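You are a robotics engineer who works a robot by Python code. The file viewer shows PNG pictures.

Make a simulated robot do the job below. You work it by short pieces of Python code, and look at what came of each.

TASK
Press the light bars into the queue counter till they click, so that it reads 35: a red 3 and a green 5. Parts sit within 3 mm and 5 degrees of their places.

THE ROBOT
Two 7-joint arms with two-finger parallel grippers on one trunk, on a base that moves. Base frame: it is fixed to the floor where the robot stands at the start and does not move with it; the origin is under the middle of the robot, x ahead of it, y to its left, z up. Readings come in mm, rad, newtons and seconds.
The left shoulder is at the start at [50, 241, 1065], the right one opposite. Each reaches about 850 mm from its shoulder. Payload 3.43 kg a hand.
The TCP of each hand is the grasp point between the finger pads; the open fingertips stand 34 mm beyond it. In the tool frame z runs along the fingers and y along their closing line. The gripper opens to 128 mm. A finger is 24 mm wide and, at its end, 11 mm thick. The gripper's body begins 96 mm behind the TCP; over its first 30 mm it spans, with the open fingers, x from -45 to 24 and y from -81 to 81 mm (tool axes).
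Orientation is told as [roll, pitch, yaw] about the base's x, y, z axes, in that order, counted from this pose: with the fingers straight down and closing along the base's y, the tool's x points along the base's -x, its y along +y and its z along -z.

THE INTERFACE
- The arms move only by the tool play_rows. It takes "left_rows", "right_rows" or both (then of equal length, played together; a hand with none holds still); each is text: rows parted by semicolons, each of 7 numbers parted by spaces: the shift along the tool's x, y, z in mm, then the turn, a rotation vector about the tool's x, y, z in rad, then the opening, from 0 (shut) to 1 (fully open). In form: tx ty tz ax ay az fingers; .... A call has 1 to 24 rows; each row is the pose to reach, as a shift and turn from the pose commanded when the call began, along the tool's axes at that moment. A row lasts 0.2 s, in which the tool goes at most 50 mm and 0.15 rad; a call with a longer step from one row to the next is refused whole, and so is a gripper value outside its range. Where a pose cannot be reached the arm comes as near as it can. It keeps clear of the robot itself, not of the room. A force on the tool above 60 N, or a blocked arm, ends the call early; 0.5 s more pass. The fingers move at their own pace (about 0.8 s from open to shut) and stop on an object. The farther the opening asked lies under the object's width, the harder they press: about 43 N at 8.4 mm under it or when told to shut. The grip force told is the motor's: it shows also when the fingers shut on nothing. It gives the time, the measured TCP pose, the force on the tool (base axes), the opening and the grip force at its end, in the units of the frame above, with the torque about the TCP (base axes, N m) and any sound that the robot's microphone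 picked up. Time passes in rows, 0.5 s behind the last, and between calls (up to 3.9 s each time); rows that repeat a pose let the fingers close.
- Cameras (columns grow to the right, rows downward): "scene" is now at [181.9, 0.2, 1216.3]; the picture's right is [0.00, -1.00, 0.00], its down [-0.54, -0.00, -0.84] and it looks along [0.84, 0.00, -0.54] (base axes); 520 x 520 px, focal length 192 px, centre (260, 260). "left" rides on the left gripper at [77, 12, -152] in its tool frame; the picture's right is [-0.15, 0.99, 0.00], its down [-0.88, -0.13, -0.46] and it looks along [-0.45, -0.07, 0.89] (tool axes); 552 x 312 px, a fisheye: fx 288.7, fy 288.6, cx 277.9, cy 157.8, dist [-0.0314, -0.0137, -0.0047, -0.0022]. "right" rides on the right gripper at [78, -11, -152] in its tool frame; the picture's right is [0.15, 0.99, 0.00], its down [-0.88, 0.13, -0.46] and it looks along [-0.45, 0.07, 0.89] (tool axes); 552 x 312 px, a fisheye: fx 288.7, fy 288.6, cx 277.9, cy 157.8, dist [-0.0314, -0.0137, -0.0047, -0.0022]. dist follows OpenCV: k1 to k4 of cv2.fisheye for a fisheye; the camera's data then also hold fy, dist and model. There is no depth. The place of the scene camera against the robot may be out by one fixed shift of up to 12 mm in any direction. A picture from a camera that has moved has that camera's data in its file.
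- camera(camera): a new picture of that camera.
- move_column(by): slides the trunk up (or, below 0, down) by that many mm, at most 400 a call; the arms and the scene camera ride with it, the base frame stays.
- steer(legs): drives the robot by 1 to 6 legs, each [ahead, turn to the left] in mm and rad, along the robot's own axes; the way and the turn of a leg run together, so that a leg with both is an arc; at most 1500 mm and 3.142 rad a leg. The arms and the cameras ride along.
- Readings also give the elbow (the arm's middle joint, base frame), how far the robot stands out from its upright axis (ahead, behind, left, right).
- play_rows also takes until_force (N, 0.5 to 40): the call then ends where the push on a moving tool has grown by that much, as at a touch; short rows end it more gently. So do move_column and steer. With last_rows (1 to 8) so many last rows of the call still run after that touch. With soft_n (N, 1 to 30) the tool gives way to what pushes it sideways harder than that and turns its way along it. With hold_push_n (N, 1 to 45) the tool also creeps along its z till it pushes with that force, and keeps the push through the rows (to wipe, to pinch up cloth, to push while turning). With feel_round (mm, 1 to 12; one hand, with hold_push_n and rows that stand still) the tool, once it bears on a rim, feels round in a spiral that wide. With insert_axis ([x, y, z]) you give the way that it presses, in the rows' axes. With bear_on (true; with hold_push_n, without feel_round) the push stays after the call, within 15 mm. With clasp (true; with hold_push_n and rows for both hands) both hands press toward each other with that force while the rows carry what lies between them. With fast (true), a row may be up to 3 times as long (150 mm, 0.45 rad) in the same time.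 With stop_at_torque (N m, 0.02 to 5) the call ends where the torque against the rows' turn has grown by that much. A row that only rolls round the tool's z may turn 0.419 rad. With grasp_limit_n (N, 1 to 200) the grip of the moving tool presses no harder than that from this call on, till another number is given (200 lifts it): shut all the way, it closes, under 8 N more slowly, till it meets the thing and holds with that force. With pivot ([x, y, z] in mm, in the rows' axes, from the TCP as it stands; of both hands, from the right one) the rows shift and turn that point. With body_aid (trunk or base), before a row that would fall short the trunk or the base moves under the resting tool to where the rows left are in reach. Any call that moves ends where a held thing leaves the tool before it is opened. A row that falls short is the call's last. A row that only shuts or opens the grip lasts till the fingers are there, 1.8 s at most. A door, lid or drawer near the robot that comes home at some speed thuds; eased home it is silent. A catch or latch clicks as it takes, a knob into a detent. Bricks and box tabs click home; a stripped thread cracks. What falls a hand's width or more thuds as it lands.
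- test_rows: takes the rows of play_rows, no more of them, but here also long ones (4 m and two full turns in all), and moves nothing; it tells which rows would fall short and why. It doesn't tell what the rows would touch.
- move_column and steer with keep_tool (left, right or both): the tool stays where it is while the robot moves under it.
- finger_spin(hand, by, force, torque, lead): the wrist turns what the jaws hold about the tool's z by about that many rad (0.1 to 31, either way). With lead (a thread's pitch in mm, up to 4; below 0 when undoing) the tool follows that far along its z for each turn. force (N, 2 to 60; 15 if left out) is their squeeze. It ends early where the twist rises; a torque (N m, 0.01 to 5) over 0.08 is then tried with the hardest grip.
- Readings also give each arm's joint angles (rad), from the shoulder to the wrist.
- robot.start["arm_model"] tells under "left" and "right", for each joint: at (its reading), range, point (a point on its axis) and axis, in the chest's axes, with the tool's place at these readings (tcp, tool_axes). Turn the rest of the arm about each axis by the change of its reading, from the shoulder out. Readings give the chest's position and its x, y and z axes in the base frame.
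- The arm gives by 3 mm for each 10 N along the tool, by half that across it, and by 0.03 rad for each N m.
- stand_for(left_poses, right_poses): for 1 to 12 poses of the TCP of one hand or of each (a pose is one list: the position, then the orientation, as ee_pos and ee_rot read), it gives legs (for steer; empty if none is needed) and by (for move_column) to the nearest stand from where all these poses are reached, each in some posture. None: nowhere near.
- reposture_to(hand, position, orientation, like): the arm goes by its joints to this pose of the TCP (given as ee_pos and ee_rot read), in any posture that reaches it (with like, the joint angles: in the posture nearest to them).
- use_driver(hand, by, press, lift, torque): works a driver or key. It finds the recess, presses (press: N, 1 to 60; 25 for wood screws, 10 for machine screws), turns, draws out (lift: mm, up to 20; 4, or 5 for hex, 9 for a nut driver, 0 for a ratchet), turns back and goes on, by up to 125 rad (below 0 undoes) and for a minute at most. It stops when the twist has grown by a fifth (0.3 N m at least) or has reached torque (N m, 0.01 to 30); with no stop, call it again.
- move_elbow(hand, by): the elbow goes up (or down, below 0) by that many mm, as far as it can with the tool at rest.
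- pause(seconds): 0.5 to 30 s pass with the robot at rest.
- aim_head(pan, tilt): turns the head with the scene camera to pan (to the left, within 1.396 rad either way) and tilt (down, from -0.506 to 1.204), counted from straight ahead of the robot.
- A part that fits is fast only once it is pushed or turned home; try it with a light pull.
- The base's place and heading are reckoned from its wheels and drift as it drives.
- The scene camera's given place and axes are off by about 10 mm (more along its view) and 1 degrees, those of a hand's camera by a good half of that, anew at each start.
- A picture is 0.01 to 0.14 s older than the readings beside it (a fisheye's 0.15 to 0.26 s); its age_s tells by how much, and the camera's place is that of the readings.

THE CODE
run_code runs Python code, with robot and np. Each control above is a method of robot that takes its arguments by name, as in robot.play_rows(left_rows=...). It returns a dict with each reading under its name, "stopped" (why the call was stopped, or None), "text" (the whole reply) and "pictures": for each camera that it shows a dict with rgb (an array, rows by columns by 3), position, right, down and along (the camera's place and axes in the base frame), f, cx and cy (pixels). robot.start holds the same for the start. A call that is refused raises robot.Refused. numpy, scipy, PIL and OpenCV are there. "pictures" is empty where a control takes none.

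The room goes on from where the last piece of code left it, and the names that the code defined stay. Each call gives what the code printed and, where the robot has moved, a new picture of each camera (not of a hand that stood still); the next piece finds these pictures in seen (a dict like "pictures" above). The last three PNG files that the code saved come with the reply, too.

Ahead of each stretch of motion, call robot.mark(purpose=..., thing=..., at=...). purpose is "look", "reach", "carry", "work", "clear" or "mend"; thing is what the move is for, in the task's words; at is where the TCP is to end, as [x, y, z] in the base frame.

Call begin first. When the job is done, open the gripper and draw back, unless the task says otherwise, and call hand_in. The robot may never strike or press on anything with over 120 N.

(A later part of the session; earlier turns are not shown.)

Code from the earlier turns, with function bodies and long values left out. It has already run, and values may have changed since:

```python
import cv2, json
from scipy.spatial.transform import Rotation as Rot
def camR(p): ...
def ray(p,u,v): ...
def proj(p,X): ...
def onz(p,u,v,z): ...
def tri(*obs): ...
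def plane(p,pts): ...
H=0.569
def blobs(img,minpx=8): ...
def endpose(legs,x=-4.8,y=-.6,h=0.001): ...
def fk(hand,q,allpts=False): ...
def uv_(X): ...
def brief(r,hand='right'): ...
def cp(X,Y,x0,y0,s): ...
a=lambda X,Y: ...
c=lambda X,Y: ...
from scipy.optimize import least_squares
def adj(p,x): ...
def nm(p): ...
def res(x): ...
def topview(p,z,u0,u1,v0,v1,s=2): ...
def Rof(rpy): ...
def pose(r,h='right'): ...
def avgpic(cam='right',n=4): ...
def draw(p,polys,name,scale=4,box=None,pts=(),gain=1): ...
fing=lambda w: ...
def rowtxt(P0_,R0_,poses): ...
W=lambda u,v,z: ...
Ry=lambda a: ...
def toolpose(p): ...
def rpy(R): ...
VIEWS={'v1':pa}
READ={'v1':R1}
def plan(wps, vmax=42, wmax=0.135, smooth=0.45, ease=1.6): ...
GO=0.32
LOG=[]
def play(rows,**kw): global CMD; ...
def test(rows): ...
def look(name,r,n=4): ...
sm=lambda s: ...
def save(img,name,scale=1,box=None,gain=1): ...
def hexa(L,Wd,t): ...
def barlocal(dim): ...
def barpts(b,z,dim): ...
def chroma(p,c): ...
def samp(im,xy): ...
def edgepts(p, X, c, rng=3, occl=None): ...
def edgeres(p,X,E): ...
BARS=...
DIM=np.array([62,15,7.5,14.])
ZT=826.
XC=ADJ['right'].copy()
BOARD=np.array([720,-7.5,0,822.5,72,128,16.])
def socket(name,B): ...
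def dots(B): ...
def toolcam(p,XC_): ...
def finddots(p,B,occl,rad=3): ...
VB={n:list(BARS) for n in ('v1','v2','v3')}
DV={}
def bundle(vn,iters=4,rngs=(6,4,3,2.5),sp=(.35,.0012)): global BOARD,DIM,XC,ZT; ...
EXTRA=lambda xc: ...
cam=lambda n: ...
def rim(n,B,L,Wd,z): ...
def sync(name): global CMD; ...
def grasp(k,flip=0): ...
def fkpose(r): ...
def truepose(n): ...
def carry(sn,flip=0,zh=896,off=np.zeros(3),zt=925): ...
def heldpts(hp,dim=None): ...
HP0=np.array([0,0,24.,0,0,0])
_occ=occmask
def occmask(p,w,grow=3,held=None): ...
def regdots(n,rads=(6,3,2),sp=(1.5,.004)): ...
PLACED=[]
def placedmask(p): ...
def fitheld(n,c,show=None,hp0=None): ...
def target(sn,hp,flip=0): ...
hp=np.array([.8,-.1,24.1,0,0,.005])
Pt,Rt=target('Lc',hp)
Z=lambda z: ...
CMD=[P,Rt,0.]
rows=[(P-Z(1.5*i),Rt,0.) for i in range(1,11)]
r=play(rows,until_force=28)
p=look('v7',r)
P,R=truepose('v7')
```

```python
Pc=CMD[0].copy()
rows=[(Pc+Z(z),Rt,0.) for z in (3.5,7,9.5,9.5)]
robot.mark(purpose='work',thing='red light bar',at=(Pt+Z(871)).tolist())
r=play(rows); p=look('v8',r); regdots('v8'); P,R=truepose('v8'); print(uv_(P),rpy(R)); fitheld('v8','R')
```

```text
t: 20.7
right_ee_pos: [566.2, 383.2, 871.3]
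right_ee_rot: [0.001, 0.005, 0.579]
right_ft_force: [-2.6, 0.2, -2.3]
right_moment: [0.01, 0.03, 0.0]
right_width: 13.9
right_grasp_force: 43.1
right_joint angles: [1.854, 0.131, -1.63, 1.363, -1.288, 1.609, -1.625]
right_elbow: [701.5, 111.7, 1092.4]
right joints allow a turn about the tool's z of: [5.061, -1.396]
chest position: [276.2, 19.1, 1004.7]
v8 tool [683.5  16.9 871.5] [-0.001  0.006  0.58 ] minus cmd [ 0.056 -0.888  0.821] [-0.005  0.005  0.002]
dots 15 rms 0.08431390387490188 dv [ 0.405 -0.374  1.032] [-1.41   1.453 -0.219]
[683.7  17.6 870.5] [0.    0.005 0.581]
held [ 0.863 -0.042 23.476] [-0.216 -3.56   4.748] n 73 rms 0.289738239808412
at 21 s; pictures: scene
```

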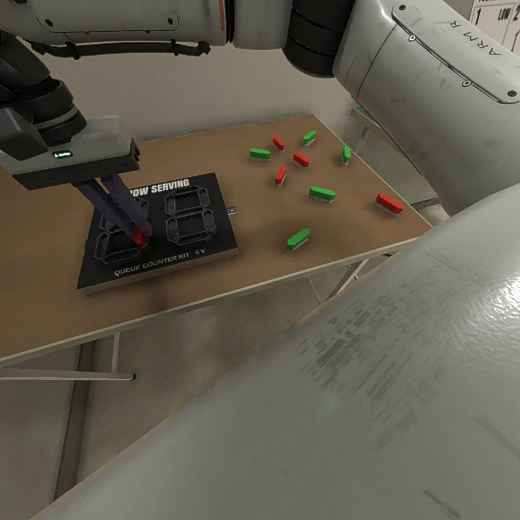

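```python
Pc=CMD[0].copy()
r=play([(Pc+Z(2),Rt,0.)]); p=look('v9',r,2); regdots('v9'); P,R=truepose('v9'); print(uv_(P),rpy(R))
def leave(k,flip=0,zh=893,zt=915):
    # open, rise and flow on to the hover over the next bar
    b=BARS[k]; Rn=Ry(H+b[2]+flip*np.pi); A=CMD[0].copy(); A[2]=zt-5
    rows=[(CMD[0]-Z(2),CMD[1],GO)]
    rows2=plan([rows[0],(A,CMD[1],GO),(W(b[0],b[1],zt),Rn,GO),(W(b[0],b[1],zh),Rn,GO)])
    return rows+rows2
if r['right_ft_force'][2]<-3.5 and P[2]<871.5:
    PLACED.append('Lc')
    robot.mark(purpose='clear',thing='red light bar',at=(P+Z(40)).tolist())
    r=play([(CMD[0],CMD[1],GO)])
    p=look('v10',r,2); save(p['rgb'],'a.png',6,(200,55,380,215),2.2)
    b=BARS['G1']; Rn=Ry(H+b[2]); A=CMD[0].copy(); A[2]=910
    rows=plan([tuple(CMD),(A,CMD[1],GO),(W(b[0],b[1],915),Rn,GO),(W(b[0],b[1],885),Rn,GO)])
    if test(rows):
        robot.mark(purpose='reach',thing='green light bar',at=W(b[0],b[1],ZT+24).tolist())
        r=play(rows); look('g1h',r)
```

```text
t: 21.0
right_ee_pos: [566.2, 383.2, 871.3]
right_ee_rot: [0.001, 0.005, 0.579]
right_ft_force: [-2.8, -0.6, -4.1]
right_moment: [0.03, 0.04, 0.0]
right_width: 13.9
right_grasp_force: 43.0
right_joint angles: [1.854, 0.131, -1.628, 1.361, -1.288, 1.609, -1.625]
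right_elbow: [701.5, 111.7, 1092.4]
right joints allow a turn about the tool's z of: [5.061, -1.396]
chest position: [276.3, 19.1, 1004.9]
v9 tool [683.6  16.9 871.5] [-0.001  0.007  0.58 ] minus cmd [ 0.15  -0.841 -1.137] [-0.005  0.005  0.002]
dots 15 rms 0.10119104060619924 dv [ 0.333 -0.026  0.93 ] [ 0.181  1.735 -0.11 ]
[683.8  17.6 870.7] [0.    0.007 0.581]
t: 22.2
right_ee_pos: [566.9, 383.3, 872.1]
right_ee_rot: [0.001, 0.003, 0.579]
right_ft_force: [0.2, -0.1, -0.5]
right_mean force: [-0.43, -0.3, -0.59]
right_moment: [0.01, 0.0, 0.01]
right_width: 40.6
right_grasp_force: 0.1
right_joint angles: [1.854, 0.131, -1.628, 1.363, -1.288, 1.609, -1.623]
right_elbow: [701.4, 114.6, 1089.8]
right joints allow a turn about the tool's z of: [5.061, -1.396]
chest position: [276.4, 19.0, 1005.0]
v10 tool [683.7  16.8 871.8] [-0.001  0.005  0.58 ] minus cmd [ 0.266 -0.822 -0.916] [-0.004  0.004  0.001]
12 every row is in reach
t: 25.0
right_ee_pos: [650.1, 96.8, 884.9]
right_ee_rot: [-0.001, 0.003, -0.604]
right_ft_force: [-0.2, 0.0, 0.3]
right_moment: [-0.01, 0.03, 0.01]
right_width: 40.6
right_grasp_force: 0.1
right_joint angles: [2.114, 1.107, -1.689, 2.332, -1.14, 1.669, -0.436]
right_elbow: [784.1, -170.3, 1083.8]
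right joints allow a turn about the tool's z of: [3.491, -2.618]
chest position: [276.3, 19.1, 1004.5]
g1h tool [ 598.8 -267.5  884.8] [-0.     0.004 -0.604] minus cmd [ 0.03   0.301 -0.215] [0.002 0.004 0.003]
at 25 s; pictures: scene, right, a.png
```

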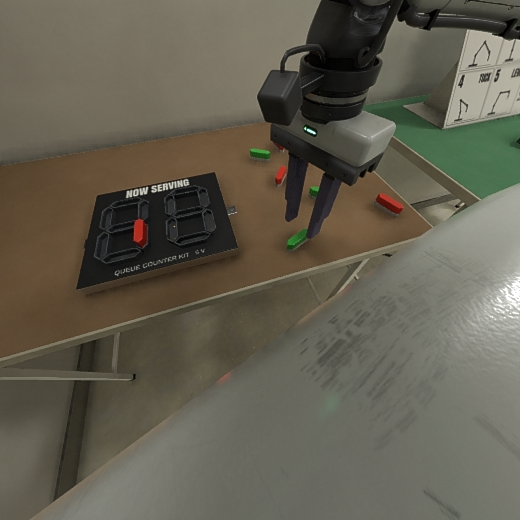

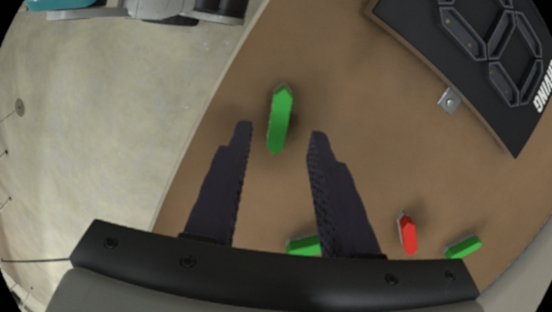

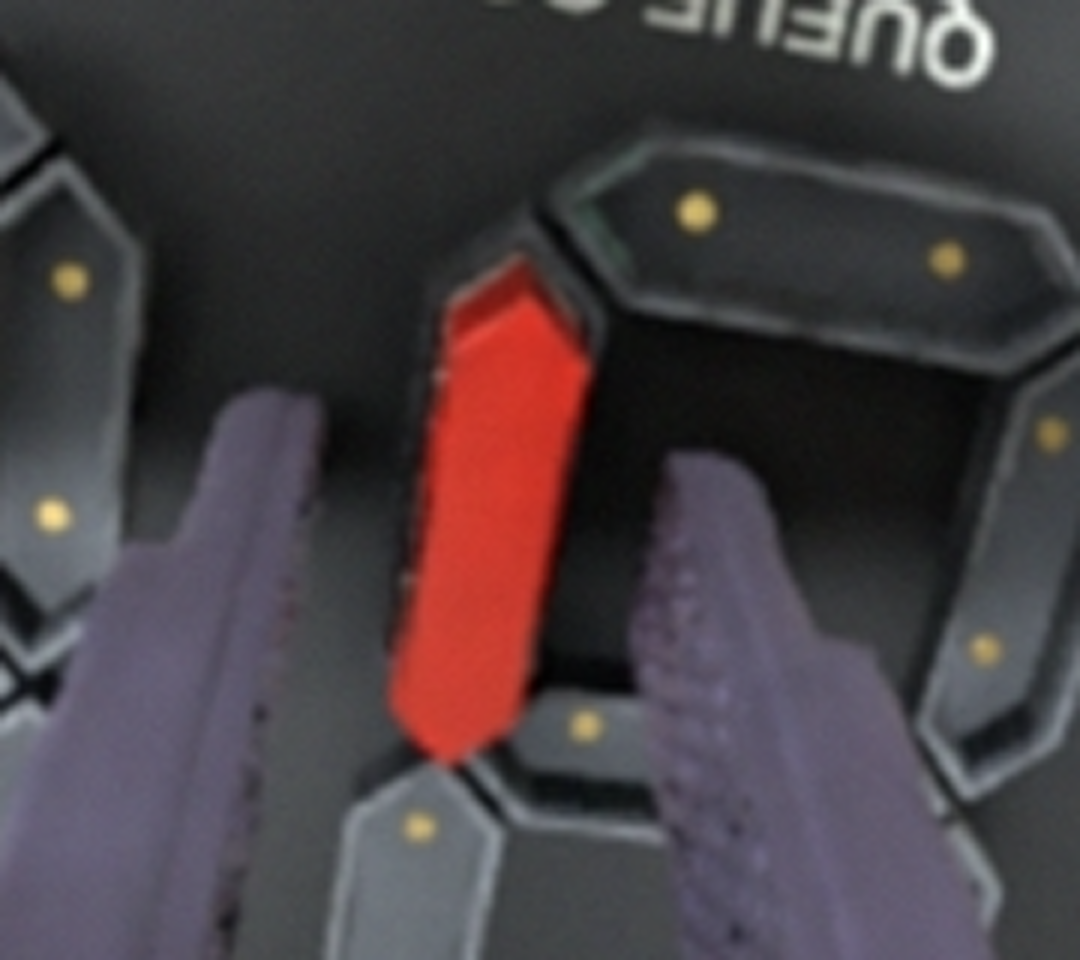

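```python
def play(rows,**kw):
    global CMD
    r=robot.play_rows(right_rows=rowtxt(CMD[0],CMD[1],rows),**kw)
    CMD=list(rows[-1]); LOG.append(r)
    ex=[l for l in r['text'].split('\n') if not l.startswith(('left','right','t:','trunk','stands','chest','head','robot x'))]
    print(' t',r['t'],uv_(np.array(r['right_ee_pos'])),r['right_ee_rot'],'F',r['right_ft_force'],'w',r['right_width'],'q',r['right_joint angles'],'chest',r['chest position'][2],ex)
    return r
def look(name,r,n=3):
    VIEWS[name]=avgpic('right',n); READ[name]=r; DV[name]=np.zeros(6); return VIEWS[name]
def fitbar(n,b,c,z,rngs=(7,4,2.5),freez=False):
    p=cam(n); oc=occmask(p,READ[n]['right_width'],3); x=np.r_[b,z]
    for rng in rngs:
        E=edgepts(p,barpts(x,x[3],DIM),c,rng,oc)
        if E is None or len(E[0])<12: return None
        s=least_squares(lambda y:np.r_[edgeres(p,barpts(y,y[3],DIM),E)/.5,(y[3]-z)/(20 if freez else .01),(y[:3]-b)/[20,20,.3]],x,x_scale='jac',loss='soft_l1'); x=s.x
    return x,len(E[0]),.5*np.sqrt(np.mean(s.fun[:-4]**2))
def pick(k,n,flip):
    global CMD
    x,ne,rms=fitbar(n,BARS[k],k[0],ZT); print(k,'moved by',x[:3]-BARS[k],ne,rms)
    assert ne>60 and rms<.5
    BARS[k]=x[:3]; P,R=truepose(n); CMD=[P,CMD[1],GO]
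    r=grasp(k,flip); assert r['stopped'] is None and 12.5<r['right_width']<16
    look(k+'g',r); return fitheld(k+'g',k[0])
regdots('v10'); print(fitbar('v10',socket('Lc',BOARD),'R',846.5,freez=True),socket('Lc',BOARD))
hp=pick('G1','g1h',0)
r=carry('Ra',zh=890,off=np.array([hp[0],hp[1],0]))
look('G1c',r); regdots('G1c'); hp2=fitheld('G1c','G')
P,R=truepose('G1c'); Pt,Rt=target('Ra',(hp+hp2)/2); print(uv_(P),uv_(Pt),rpy(R),rpy(Rt))
draw(cam('G1c'),[rim('Ra',BOARD,68,20,BOARD[3]+9)],'a.png',2.5,pts=proj(cam('G1c'),dots(BOARD)),gain=1.6)
```

```text
dots 16 rms 0.0728138779025153 dv [ 0.247 -0.213  0.839] [-0.533  2.215  0.168]
(array([682.242,  17.606,   0.007, 848.793]), 113, np.float64(0.44312296424488434)) [682.559  17.571   0.007]
G1 moved by [-1.44   0.528 -0.003] 93 0.5507881019527189
Traceback (most recent call last):
  File "code27", line 26, in <module>
    hp=pick('G1','g1h',0)
  File "code27", line 21, in pick
    assert ne>60 and rms<.5
           ^^^^^^^^^^^^^^^^
AssertionError
at 25 s; pictures: none, as the robot has not moved
```

```python
VB['g1h']=['G1','G2','R3','G3']
for n in ('v6','v10'): VB[n]=['R3','R4','R5','G3']
bundle(['v1','v2','v3','v4','v5','v10','g1h'],3,(5,2.5,2),sp=(.7,.0025))
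x,ne,rms=fitbar('g1h',BARS['G1'],'G',ZT); print(x,ne,rms)
p=cam('g1h'); X=barpts(x,ZT,DIM); E=edgepts(p,X,'G',2.5,occmask(p,40.6))
draw(p,[X[:6],X[6:]],'a.png',10,(245,75,320,165),pts=E[2],gain=1.8)
x,ne,rms=fitbar('v10',socket('Lc',BOARD),'R',847); print(x,ne,rms)
p=cam('v10'); X=barpts(x,847,DIM); E=edgepts(p,X,'R',2.5,occmask(p,40.6))
draw(p,[X[:6],X[6:]],'b.png',10,(245,85,320,190),pts=E[2],gain=1.8)
```

```text
XC [-1.547 -5.382 -1.989] [-7.715 -0.562 -6.347] +- [0.332 0.391 0.757] [1.63  1.393 2.089]
DIM [58.237 14.541  7.079 15.311] ZT 820.2668884509688 1.1829117732966505
BOARD [718.606  -9.334   0.006 821.208  72.173 126.306  16.042] [0.771 0.578 0.002 1.15  0.221 0.394 0.063]
[('v1', 'G1', 48, 0.15), ('v1', 'R1', 23, 0.21), ('v1', 'R2', 33, 0.15), ('v1', 'G2', 41, 0.16), ('v1', 'R4', 28, 0.18), ('v1', 'G4', 20, 0.2), ('v1', 'G5', 27, 0.43), ('v2', 'G1', 54, 0.18), ('v2', 'R1', 25, 0.28), ('v2', 'R2', 36, 0.12), ('v2', 'G2', 48, 0.12), ('v2', 'R4', 27, 0.15), ('v2', 'G4', 22, 0.09), ('v2', 'G5', 28, 0.51), ('v3', 'G1', 86, 0.23), ('v3', 'R1', 83, 0.17), ('v3', 'R2', 30, 0.11), ('v3', 'G2', 26, 0.16), ('v3', 'R3', 54, 0.14), ('v3', 'R4', 25, 0.12), ('v3', 'G3', 41, 0.07), ('v4', 'G1', 98, 0.17), ('v4', 'G2', 79, 0.15), ('v4', 'R3', 63, 0.13), ('v4', 'G3', 43, 0.1), ('v4', 'R5', 25, 0.16), ('v5', 'R3', 37, 0.17), ('v5', 'R4', 40, 0.09), ('v5', 'R5', 34, 0.08), ('v5', 'G3', 33, 0.1), ('v5', 'G4', 13, 0.09), ('v5', 'G2', 16, 0.2), ('v10', 'R3', 38, 0.15), ('v10', 'R4', 32, 0.11), ('v10', 'R5', 36, 0.1), ('v10', 'G3', 40, 0.14), ('g1h', 'G1', 91, 0.31), ('g1h', 'G2', 17, 0.19), ('g1h', 'R3', 41, 0.26), ('g1h', 'G3', 34, 0.1)]
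[('v1', 13, 0.09), ('v2', 11, 0.11), ('v5', 15, 0.06), ('v10', 16, 0.08), ('g1h', 4, 0.1)]
v1 [ 0.192 -0.348 -0.116] [ 0.59  -0.432 -0.34 ]
v2 [-0.082 -0.692  0.754] [ 0.132 -1.281 -0.367]
v3 [-0.099  0.753  0.327] [-0.873  0.189  1.31 ]
v4 [-0.254 -1.916 -0.012] [-0.229  1.105 -0.99 ]
v5 [-0.147  0.649 -0.424] [ 0.546 -0.003 -0.697]
v10 [ 0.323 -0.228  0.687] [ 0.216  1.505 -0.062]
g1h [ 0.517  1.353 -3.677] [-1.108  0.011  0.607]
[ 598.243 -267.742   -1.182  820.267] 91 0.41872188918350856
[682.891  17.703   0.007 847.   ] 112 0.4976821147712369
at 25 s; pictures: a.png, b.png
```

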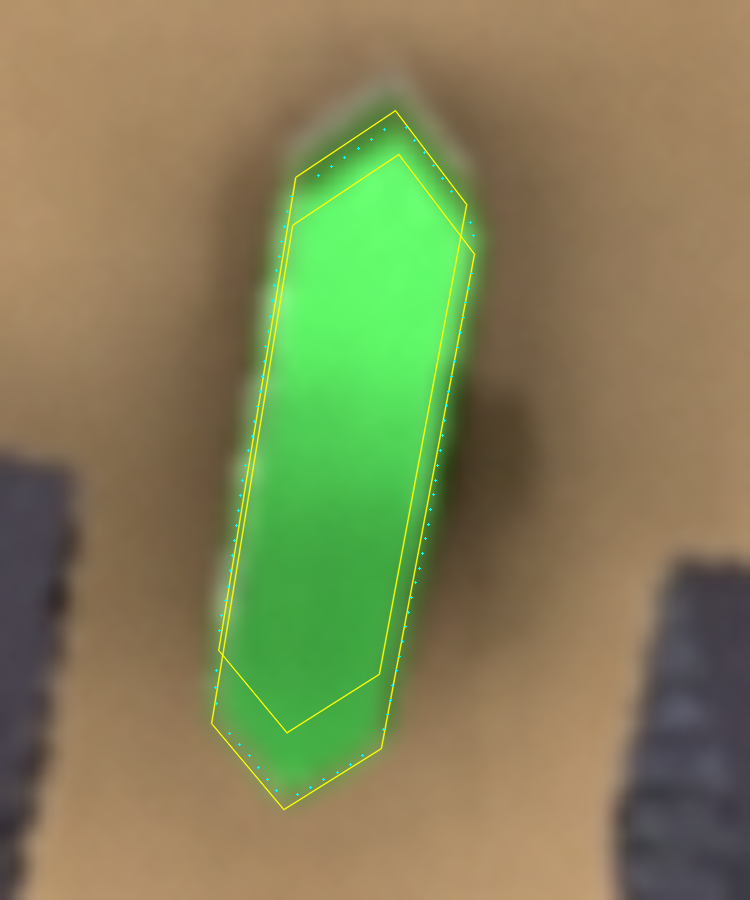

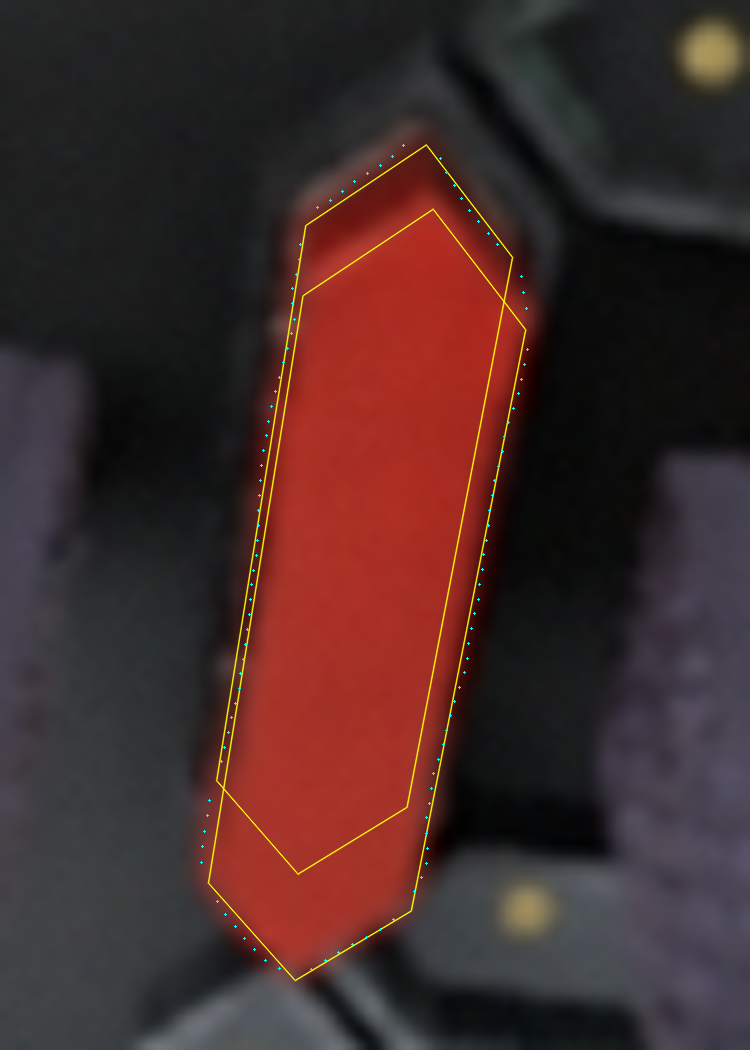

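```python
def chroma(p,c):
    a=p['rgb'].astype(float); R_,G_,B_=a[...,0],a[...,1],a[...,2]
    x=(R_-1.3*G_) if c=='R' else (G_-0.95*R_)
    return x*np.sqrt(200/(R_+G_+20))*1.0 if False else x*260/(R_+G_+70)
DV['g1h']=np.zeros(6)
bundle(['v1','v2','v3','v4','v5','v10','g1h'],3,(3,2.5,2),sp=(.7,.0025))
x,ne,rms=fitbar('g1h',BARS['G1'],'G',ZT); print(x,ne,rms)
p=cam('g1h'); X=barpts(x,ZT,DIM); E=edgepts(p,X,'G',2.5,occmask(p,40.6))
draw(p,[X[:6],X[6:]],'a.png',10,(245,75,320,165),pts=E[2],gain=1.8)
print(fitbar('v10',socket('Lc',BOARD),'R',847,freez=True),socket('Lc',BOARD))
fitheld('v4','R');fitheld('v5','R')
draw(p,[barpts(BARS[k],ZT,DIM)[:6] for k in BARS]+[rim(n,BOARD,68,20,BOARD[3]+9) for n in ('Rc','Rb')],'b.png',4,(240,0,552,280),pts=finddots(p,BOARD,occmask(p,40))[:,1:],gain=1.8)
```

```text
XC [-1.6   -5.567 -2.017] [-8.616 -0.298 -6.829] +- [0.335 0.393 0.757] [1.642 1.407 2.077]
DIM [58.819 14.947  7.32  14.77 ] ZT 820.1521580176162 1.196401696945892
BOARD [718.838  -9.285   0.007 820.851  72.268 126.44   16.062] [0.78  0.583 0.002 1.163 0.223 0.398 0.064]
[('v1', 'G1', 48, 0.28), ('v1', 'R1', 23, 0.12), ('v1', 'R2', 32, 0.11), ('v1', 'G2', 41, 0.15), ('v1', 'R4', 28, 0.22), ('v1', 'G4', 21, 0.2), ('v1', 'G5', 27, 0.18), ('v2', 'G1', 58, 0.23), ('v2', 'R1', 25, 0.25), ('v2', 'R2', 36, 0.14), ('v2', 'G2', 49, 0.12), ('v2', 'R4', 28, 0.2), ('v2', 'G4', 22, 0.18), ('v2', 'G5', 28, 0.29), ('v3', 'G1', 88, 0.21), ('v3', 'R1', 85, 0.22), ('v3', 'R2', 30, 0.13), ('v3', 'G2', 29, 0.14), ('v3', 'R3', 55, 0.2), ('v3', 'R4', 25, 0.2), ('v3', 'G3', 40, 0.09), ('v4', 'G1', 98, 0.16), ('v4', 'G2', 81, 0.12), ('v4', 'R3', 62, 0.18), ('v4', 'G3', 42, 0.11), ('v4', 'R5', 25, 0.18), ('v5', 'R3', 36, 0.21), ('v5', 'R4', 41, 0.1), ('v5', 'R5', 33, 0.09), ('v5', 'G3', 33, 0.22),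 ('v5', 'G4', 13, 0.23), ('v5', 'G2', 16, 0.2), ('v10', 'R3', 37, 0.21), ('v10', 'R4', 32, 0.12), ('v10', 'R5', 35, 0.13), ('v10', 'G3', 40, 0.32), ('g1h', 'G1', 90, 0.31), ('g1h', 'G2', 17, 0.13), ('g1h', 'R3', 40, 0.31), ('g1h', 'G3', 33, 0.08)]
[('v1', 13, 0.09), ('v2', 11, 0.11), ('v5', 15, 0.06), ('v10', 16, 0.08), ('g1h', 4, 0.09)]
v1 [ 0.187 -0.433 -0.197] [ 0.786 -0.933 -0.301]
v2 [-0.186 -0.795  0.788] [ 0.222 -1.647 -0.394]
v3 [-0.125  0.676  0.479] [-1.92   0.555  1.393]
v4 [-0.11  -1.588 -0.345] [ 0.075  0.426 -0.787]
v5 [-0.078  0.695 -0.274] [ 0.783 -0.12  -0.939]
v10 [ 0.359 -0.205  0.868] [ 0.357  1.49  -0.366]
g1h [ 0.354  1.544 -3.261] [-1.152  1.243  0.65 ]
[ 598.427 -267.348   -1.179  820.152] 90 0.3921561337646985
(array([680.716,  17.409,   0.002, 852.195]), 115, np.float64(0.5733509912902025)) [682.516  17.547   0.007]
held [ 0.801  0.048 24.037] [ 0.557  0.186 11.216] n 72 rms 0.3371218234700587
held [ 1.036 -0.22  23.353] [ 0.439 -1.004 15.822] n 73 rms 0.32549028372347066
at 25 s; pictures: a.png, b.png
```

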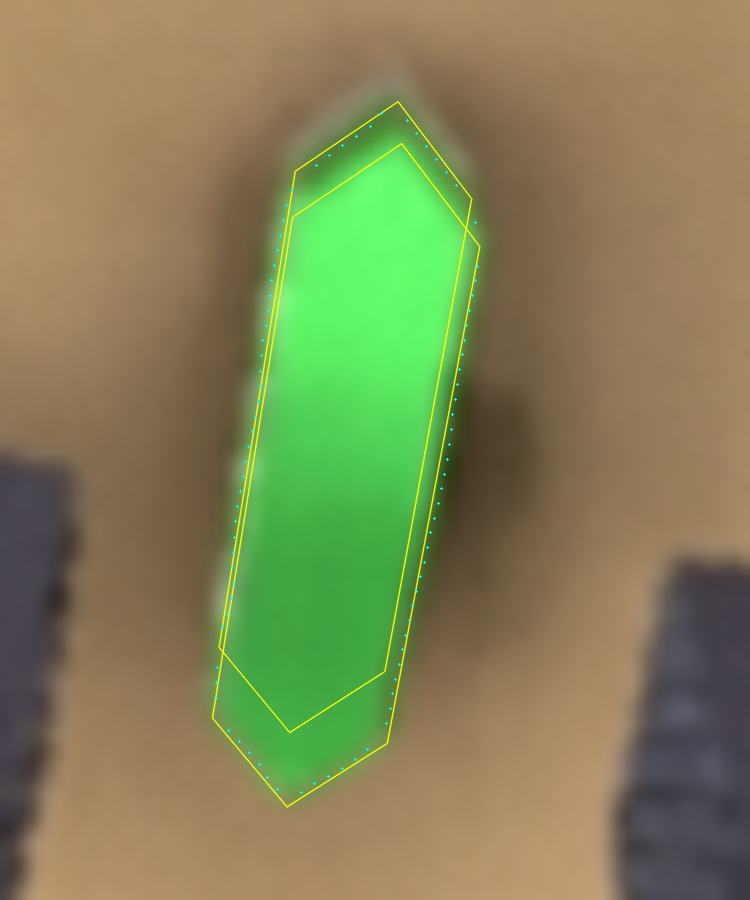

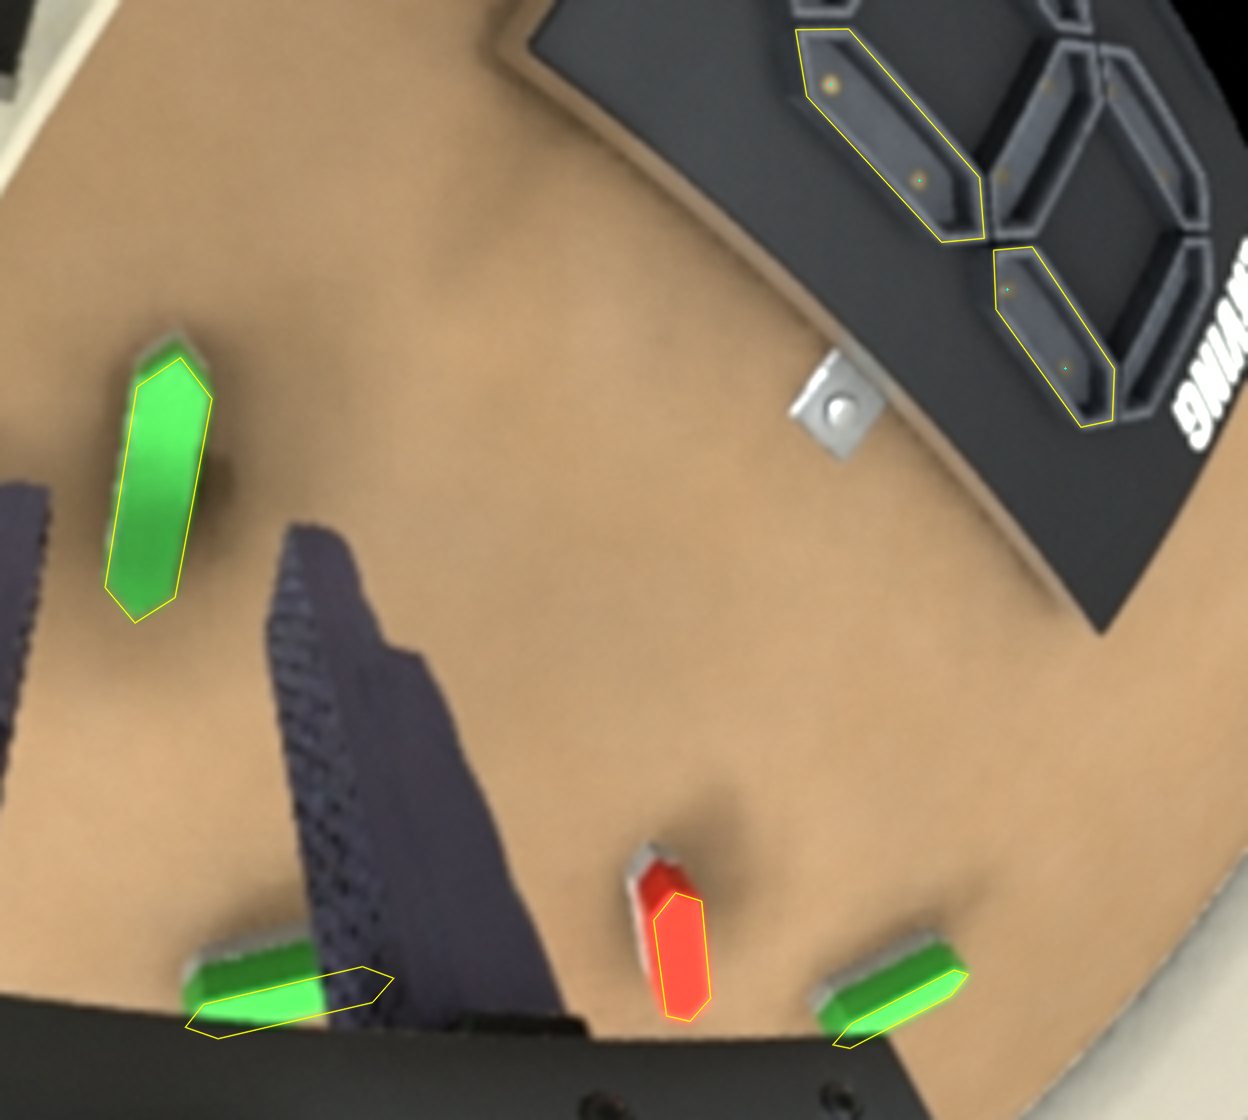

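```python
def chroma(p,c):
    a=p['rgb'].astype(float)
    return a[...,0]-1.3*a[...,1] if c=='R' else a[...,1]-0.9*a[...,0]
DIM=np.array([58.3,14.7,7.0,15.0]); DV['g1h']=DV['g1h']*0.5
def pick(k,n,flip):
    global CMD
    x,ne,rms=fitbar(n,BARS[k],k[0],ZT); print(k,'moved by',x[:3]-BARS[k],ne,rms)
    assert ne>60 and rms<.8
    BARS[k]=x[:3]; P,R=truepose(n); CMD=[P,CMD[1],GO]
    r=grasp(k,flip); assert r['stopped'] is None and 12.5<r['right_width']<16
    look(k+'g',r); return fitheld(k+'g',k[0])
hp=pick('G1','g1h',0)
r=carry('Ra',zh=890,off=np.array([hp[0],hp[1],0]))
look('G1c',r); regdots('G1c'); hp2=fitheld('G1c','G','b.png')
P,R=truepose('G1c'); Pt,Rt=target('Ra',(hp+hp2)/2); print(uv_(P),uv_(Pt),rpy(R),rpy(Rt))
draw(cam('G1c'),[rim('Ra',BOARD,68,20,BOARD[3]+9)],'a.png',2.5,pts=proj(cam('G1c'),dots(BOARD)),gain=1.6)
```

```text
G1 moved by [-0.646 -0.116 -0.001] 91 0.46642354796175667
5 every row is in reach
 t 26.9 [ 599.2 -268.8  844.8] [-0.003, 0.004, -0.614] F [-0.1, 0.2, -0.3] w 13.6 q [2.019, 1.129, -1.74, 2.391, -1.265, 1.593, -0.412] chest 1004.5 []
held [-4.37   0.932 30.081] [-0.724  3.379 14.817] n 51 rms 0.44266075847217934
11 every row is in reach
 t 29.6 [791.9 -71.6 888.1] [-0.002, 0.0, -0.992] F [0.8, -0.1, -0.6] w 13.6 q [1.927, 0.311, -1.777, 1.204, -1.222, 1.609, -0.415] chest 1005.0 []
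dots 13 rms 0.04875222489319143 dv [ 1.355  0.446 -2.634] [ 3.036  0.473 -2.571]
held [ 1.438 -0.27  21.109] [ -2.706 -10.85    4.757] n 73 rms 0.3464834256028051
[792.4 -68.2 890.1] [791.2 -70.5   0. ] [-0.001  0.004 -0.991] [ 0.    0.   -0.99]
at 30 s; pictures: scene, right, b.png, a.png
```

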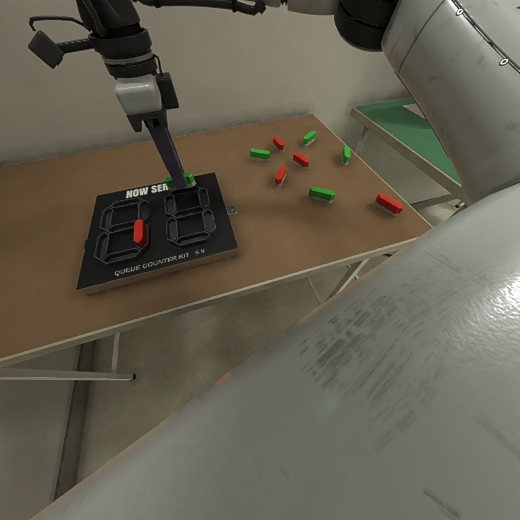

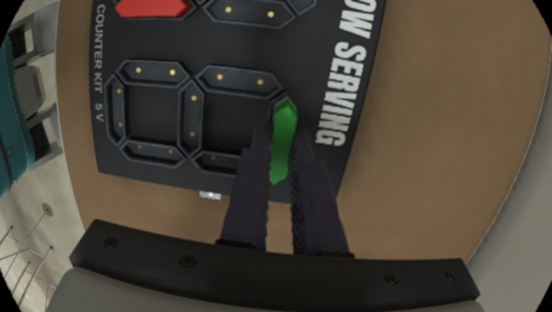

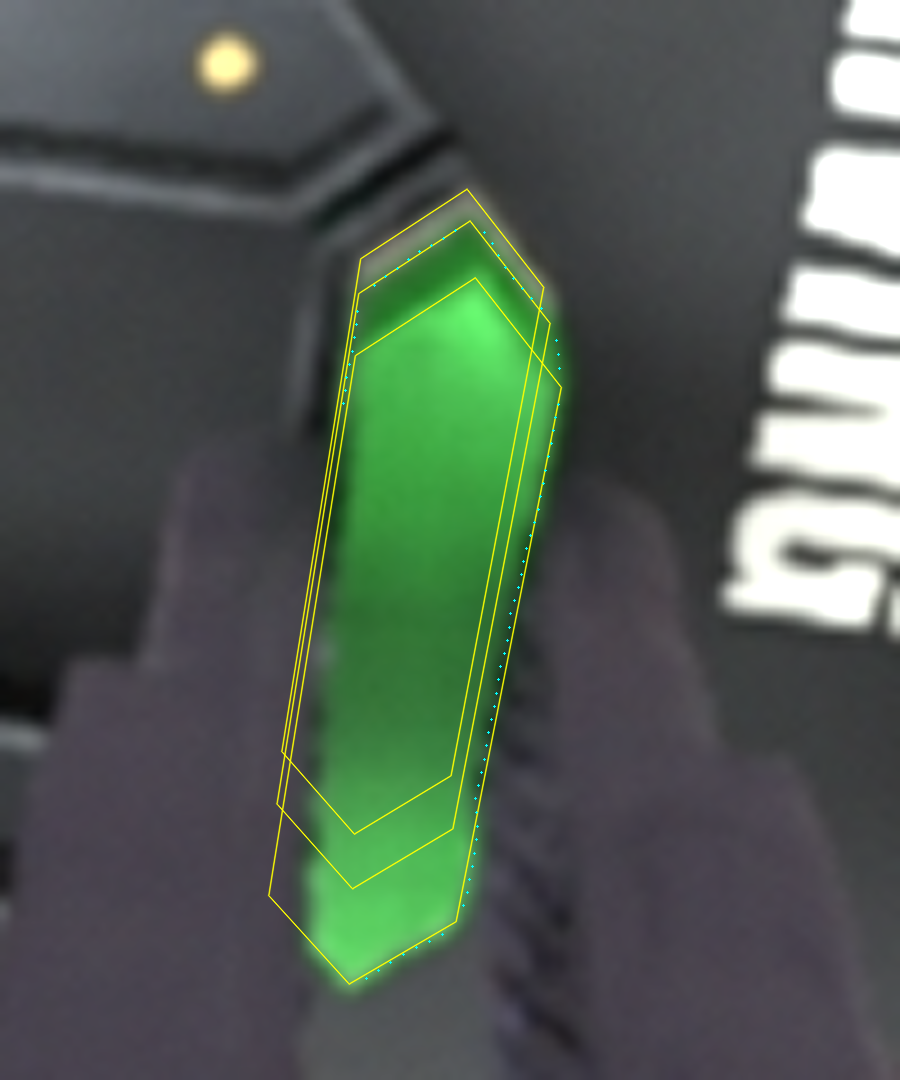

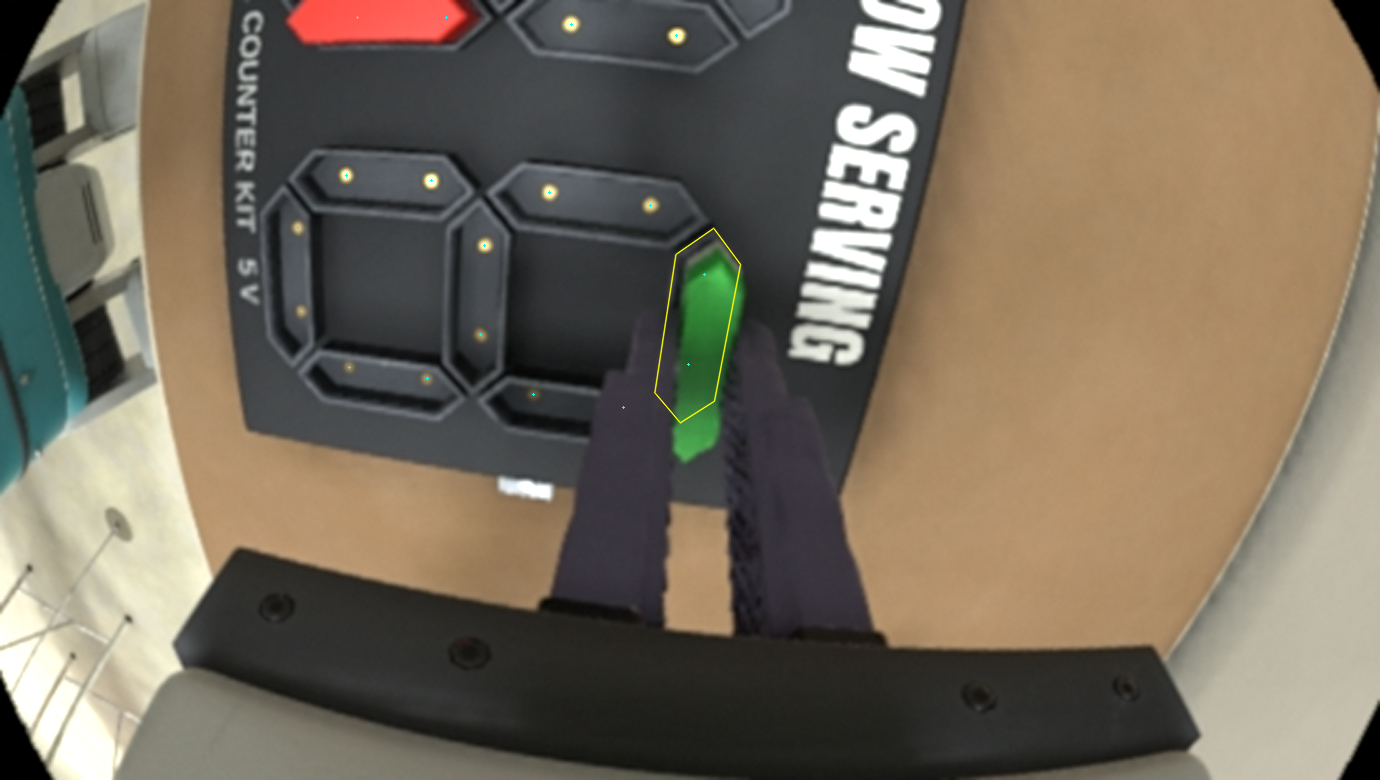

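```python
def fitheld(n,c,show=None,hp0=None):
    tc=toolcam(VIEWS[n],XC); hp0=np.array([0,0,23.8,0,0,0.003]); hp=hp0.copy()
    oc=np.zeros((312,552),np.uint8); cv2.fillPoly(oc,[np.array([[250,121],[275,121],[273,175],[270,200],[240,200]])],1); oc=oc>0
    for rng in (5,3,2):
        E=edgepts(tc,heldpts(hp),c,rng,oc)
        s=least_squares(lambda x:np.r_[edgeres(tc,heldpts(x),E)/1.,(x-hp0)/[5,.5,.6,.003,.01,.005]],hp,x_scale='jac'); hp=s.x
    print('held',hp[:3],hp[3:]*1000,'n',len(E[0]),'rms',np.sqrt(np.mean(s.fun[:-6]**2)))
    if show: draw(tc,[heldpts(hp)[:6],heldpts(hp,(*DIM[:3],24.5))[6:]],show,6,(235,75,335,195),pts=E[2],gain=2)
    return hp
thing=lambda sn:('red' if sn[0] in 'L' else 'green')+' light bar'
def press(sn,n,hp,flip=0,zend=861):
    global CMD
    P,R=truepose(n); CMD=[P,CMD[1],0.]; Pt,Rt=target(sn,hp,flip)
    print('from',uv_(P),'to',uv_(Pt),'yaw',rpy(R)[2],rpy(Rt)[2])
    dy=rpy(R)[2]-rpy(CMD[1])[2]; CMD[1]=Rot.from_rotvec([0,0,dy]).as_matrix()@CMD[1]
    zs=[P[2]-2.5]+list(np.linspace(P[2]-2.5,877,4)[1:])+list(np.linspace(877,zend,8)[1:])
    rows=[(Pt+Z(z),Rt,0.) for z in zs]
    robot.mark(purpose='work',thing=thing(sn),at=(Pt+Z(870)).tolist())
    r=play(rows,until_force=26); look(sn+'p',r); regdots(sn+'p'); P,R=truepose(sn+'p'); print('pressed',uv_(P),rpy(R))
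    return r,P
hp=fitheld('G1c','G')
r,P=press('Ra','G1c',hp); fitheld('Rap','G'); save(VIEWS['Rap']['rgb'],'a.png',5,(200,55,380,215),2.2)
```

```text
held [ 0.541 -0.002 23.398] [-0.432 -4.478  1.839] n 72 rms 0.39259130694188643
from [792.4 -68.2 890.1] to [791.6 -72.5   0. ] yaw -0.9906861681014636 -0.9938752001048181
 t 32.0 [789.7 -72.8 869.4] [0.004, 0.005, -1.0] F [1.6, -1.5, 19.0] w 13.6 q [1.899, 0.332, -1.787, 1.244, -1.244, 1.571, -0.393] chest 1005.1 ['heard: snap']
dots 10 rms 0.06715040439225044 dv [1.247 0.309 0.891] [-0.23   1.003 -0.988]
pressed [791.2 -71.9 869.4] [ 0.004  0.005 -0.998]
held [-2.499  0.129 24.491] [-1.421  5.263  9.498] n 68 rms 0.5723989287265824
at 32 s; pictures: scene, right, a.png
```

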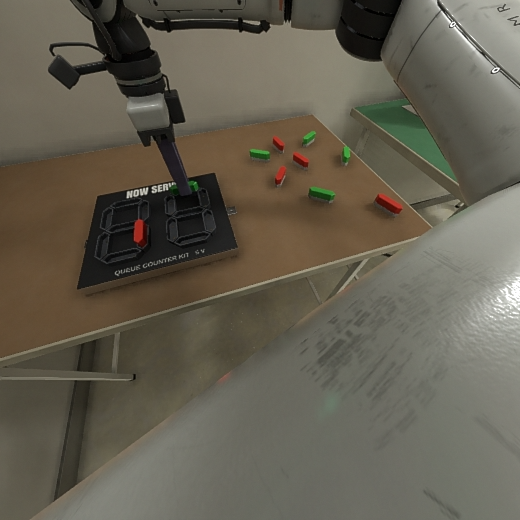

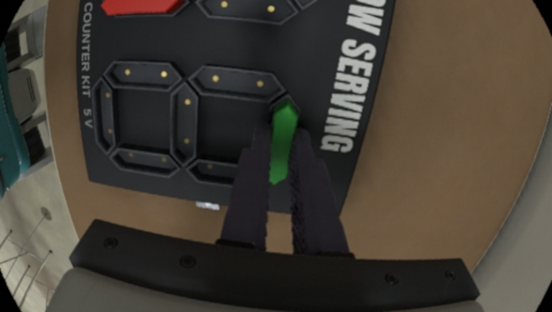

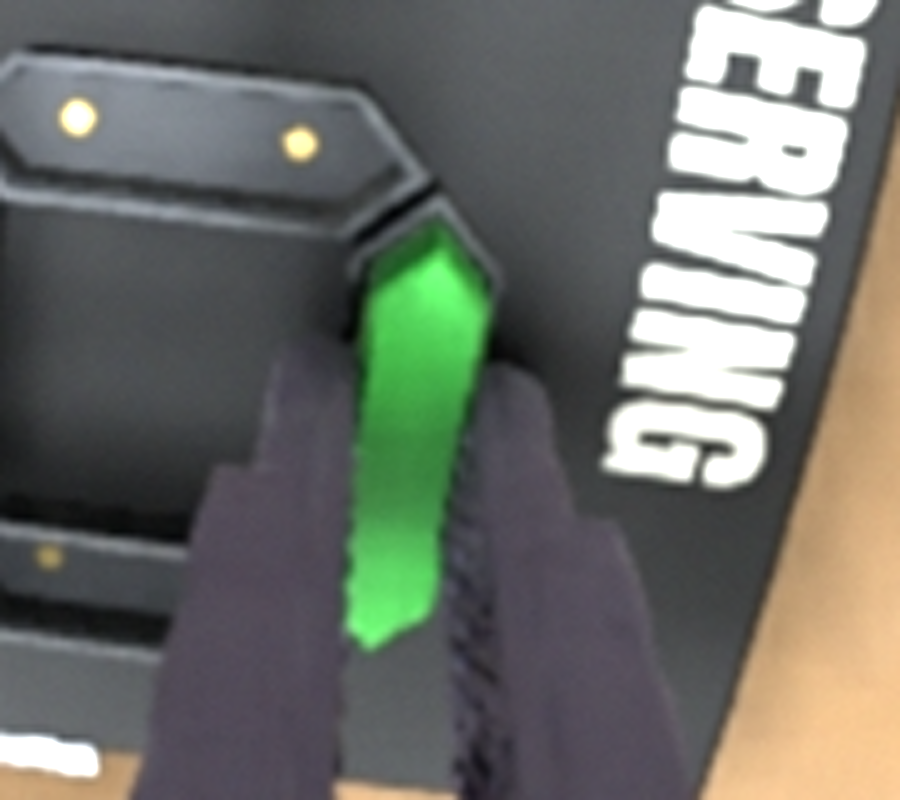

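```python
def fitheld(n,c,show=None):
    tc=toolcam(VIEWS[n],XC); hp0=np.array([0,0,23.6,0,0,0.003]); hp=hp0.copy()
    oc=np.zeros((312,552),np.uint8); cv2.fillPoly(oc,[np.array([[250,112],[276,112],[273,175],[270,200],[240,200]])],1); oc=oc>0
    oc0=oc.copy(); oc0[:150]=True
    for rng,o in ((6,oc0),(2.5,oc),(2,oc)):
        E=edgepts(tc,heldpts(hp)[:6],c,rng,o)
        s=least_squares(lambda x:np.r_[edgeres(tc,heldpts(x)[:6],E)/1.,(x-hp0)/[5,.3,.6,.003,.01,.004]],hp,x_scale='jac'); hp=s.x
    print('held',hp[:3],hp[3:]*1000,'n',len(E[0]),'rms',np.sqrt(np.mean(s.fun[:-6]**2)).round(2))
    if show: draw(tc,[heldpts(hp)[:6],heldpts(hp,(*DIM[:3],24.5))[6:]],show,6,(235,75,335,195),pts=E[2],gain=2)
    return hp
for n,c in (('v4','R'),('v5','R'),('v7','R'),('G1g','G'),('G1c','G'),('Rap','G')): fitheld(n,c)
def pull(sn,Pp):
    Pc=CMD[0].copy(); up=Pp[2]+3.2-Pc[2]
    robot.mark(purpose='work',thing=thing(sn),at=Pp.tolist())
    r=play([(Pc+Z(up*f),CMD[1],0.) for f in (.4,.8,1)]); look(sn+'u',r,2); regdots(sn+'u'); P,R=truepose(sn+'u'); print('pulled',uv_(P))
    return r['right_ft_force'][2]<-2.5 and P[2]-Pp[2]<1.0
def nextbar(sn,k,flip):
    PLACED.append(sn)
    robot.mark(purpose='clear',thing=thing(sn),at=(CMD[0]+Z(40)).tolist())
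    r=play([(CMD[0],CMD[1],GO)]); look(sn+'o',r,2)
    b=BARS[k]; Rn=Ry(H+b[2]+flip*np.pi); A=CMD[0].copy(); A[2]=910
    rows=plan([tuple(CMD),(A,CMD[1],GO),(W(b[0],b[1],915),Rn,GO),(W(b[0],b[1],882),Rn,GO)])
    if test(rows):
        robot.mark(purpose='reach',thing=('red' if k[0]=='R' else 'green')+' light bar',at=W(b[0],b[1],ZT+24).tolist())
        r=play(rows); look(k+'h',r); print(fitbar(k+'h',b,k[0],ZT),b)
if pull('Ra',P): nextbar('Ra','R2',1)
```

```text
held [ 2.037 -0.028 23.325] [-0.023 -6.635  3.814] n 62 rms 0.31
held [ 1.866 -0.113 23.36 ] [ 0.017 -6.861  4.254] n 51 rms 0.37
held [ 1.389 -0.045 23.384] [ 0.009 -5.864  3.631] n 53 rms 0.35
held [ 1.319  0.114 23.116] [-0.056 -9.198  2.769] n 46 rms 0.32
held [ 0.693 -0.101 23.163] [ -0.097 -11.526   0.852] n 58 rms 0.44
held [ 0.673 -0.102 23.164] [ -0.062 -11.9     1.379] n 61 rms 0.43
 t 32.8 [789.9 -72.7 869.4] [0.0, 0.002, -0.999] F [0.4, 0.3, -4.0] w 13.6 q [1.901, 0.332, -1.784, 1.244, -1.243, 1.576, -0.393] chest 1005.6 []
dots 10 rms 0.07496257035163785 dv [0.706 0.134 1.19 ] [0.908 2.518 0.381]
pulled [791.4 -71.9 869.2]
 t 33.8 [789.6 -73.2 873.1] [-0.002, 0.002, -0.999] F [0.5, 0.2, -0.1] w 41.1 q [1.902, 0.33, -1.782, 1.241, -1.241, 1.58, -0.394] chest 1006.0 []
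14 every row is in reach
 t 39.1 [ 624.9 -496.6  880.9] [-0.003, 0.001, -2.215] F [0.0, 0.4, 0.1] w 41.1 q [1.264, 1.874, -0.918, 2.159, -1.286, 1.813, 0.291] chest 1005.4 []
(array([ 628.716, -494.738,    0.346,  820.152]), 93, np.float64(0.22248289876056693)) [ 629.099 -496.023    0.359]
at 39 s; pictures: scene, right
```

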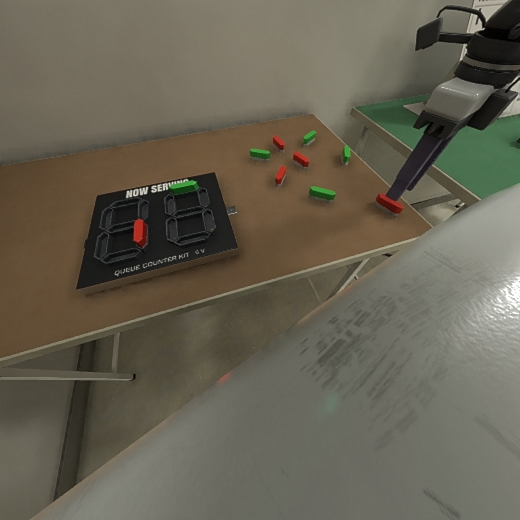

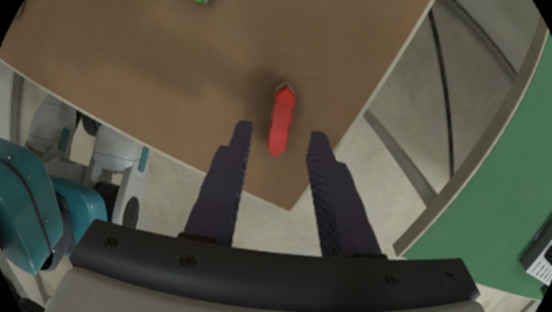

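```python
def cycle(k,fk_,sn,fs):
    hp=pick(k,k+'h',fk_)
    r=carry(sn,flip=fs,zh=891,off=np.array([np.clip(hp[0]-1.1,-3,3),0,0]))
    assert r['stopped'] is None
    n=k+'c'; look(n,r); nd,rms=regdots(n); hp2=fitheld(n,k[0],'b.png')
    draw(cam(n),[rim(sn,BOARD,68,20,BOARD[3]+9)],'a.png',2,pts=proj(cam(n),dots(BOARD)),gain=1.6)
    hp2[0]-=.7
    if nd<6 or rms>.25 or abs(hp2[0]+.7-hp[0])>1.5: print('check first'); return None,hp2
    r,P=press(sn,n,hp2,fs); save(VIEWS[sn+'p']['rgb'],'c.png',4,(200,55,380,215),2.2)
    return ('heard: snap' in r['text'] and r['stopped'] is None),P
def regdots(n,rads=(6,3,2),sp=(1.5,.004)):
    DV.setdefault(n,np.zeros(6)); oc=occmask(VIEWS[n],READ[n]['right_width'],4); DD=dots(BOARD)
    for rad in rads:
        d=finddots(cam(n),BOARD,oc|placedmask(cam(n)),rad)
        if len(d)==0: print('no dots'); return 0,9
        f=lambda x:np.r_[((proj(adj(VIEWS[n],XC+x),DD[d[:,0].astype(int)])-d[:,1:])/.2).ravel(),x[:3]/sp[0],x[3:]/sp[1]]
        s=least_squares(f,DV[n],x_scale='jac',loss='soft_l1'); DV[n]=s.x
    rms=.2*np.sqrt(np.mean(s.fun[:-6]**2)); print('dots',len(d),'rms',rms.round(2),'dv',s.x[:3],s.x[3:]*1000); return len(d),rms
ok,P=cycle('R2',1,'Ld',0); print(ok,socket('Ld',BOARD))
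```

```text
R2 moved by [-0.383  1.285 -0.013] 93 0.22248289876056693
5 every row is in reach
 t 41.0 [ 627.8 -494.9  845.9] [-0.003, -0.002, -2.23] F [0.6, 0.4, 0.8] w 13.8 q [1.22, 1.901, -1.019, 2.194, -1.349, 1.681, 0.293] chest 1005.5 []
held [ 0.53   0.175 23.231] [-0.004 -7.978  2.541] n 61 rms 0.27
18 every row is in reach
 t 45.4 [646.6  55.2 891.1] [-0.005, 0.004, -0.996] F [-0.3, 0.6, -0.5] w 13.8 q [1.815, 0.009, -1.496, 1.309, -1.349, 1.703, 0.049] chest 1005.1 []
dots 8 rms 0.04 dv [ 0.233  0.09  -2.123] [0.028 1.325 0.292]
held [-1.146  0.103 23.541] [-0.015 -0.563  2.303] n 43 rms 0.57
check first
None [646.13   53.427  -1.564]
at 45 s; pictures: scene, right, b.png, a.png
```

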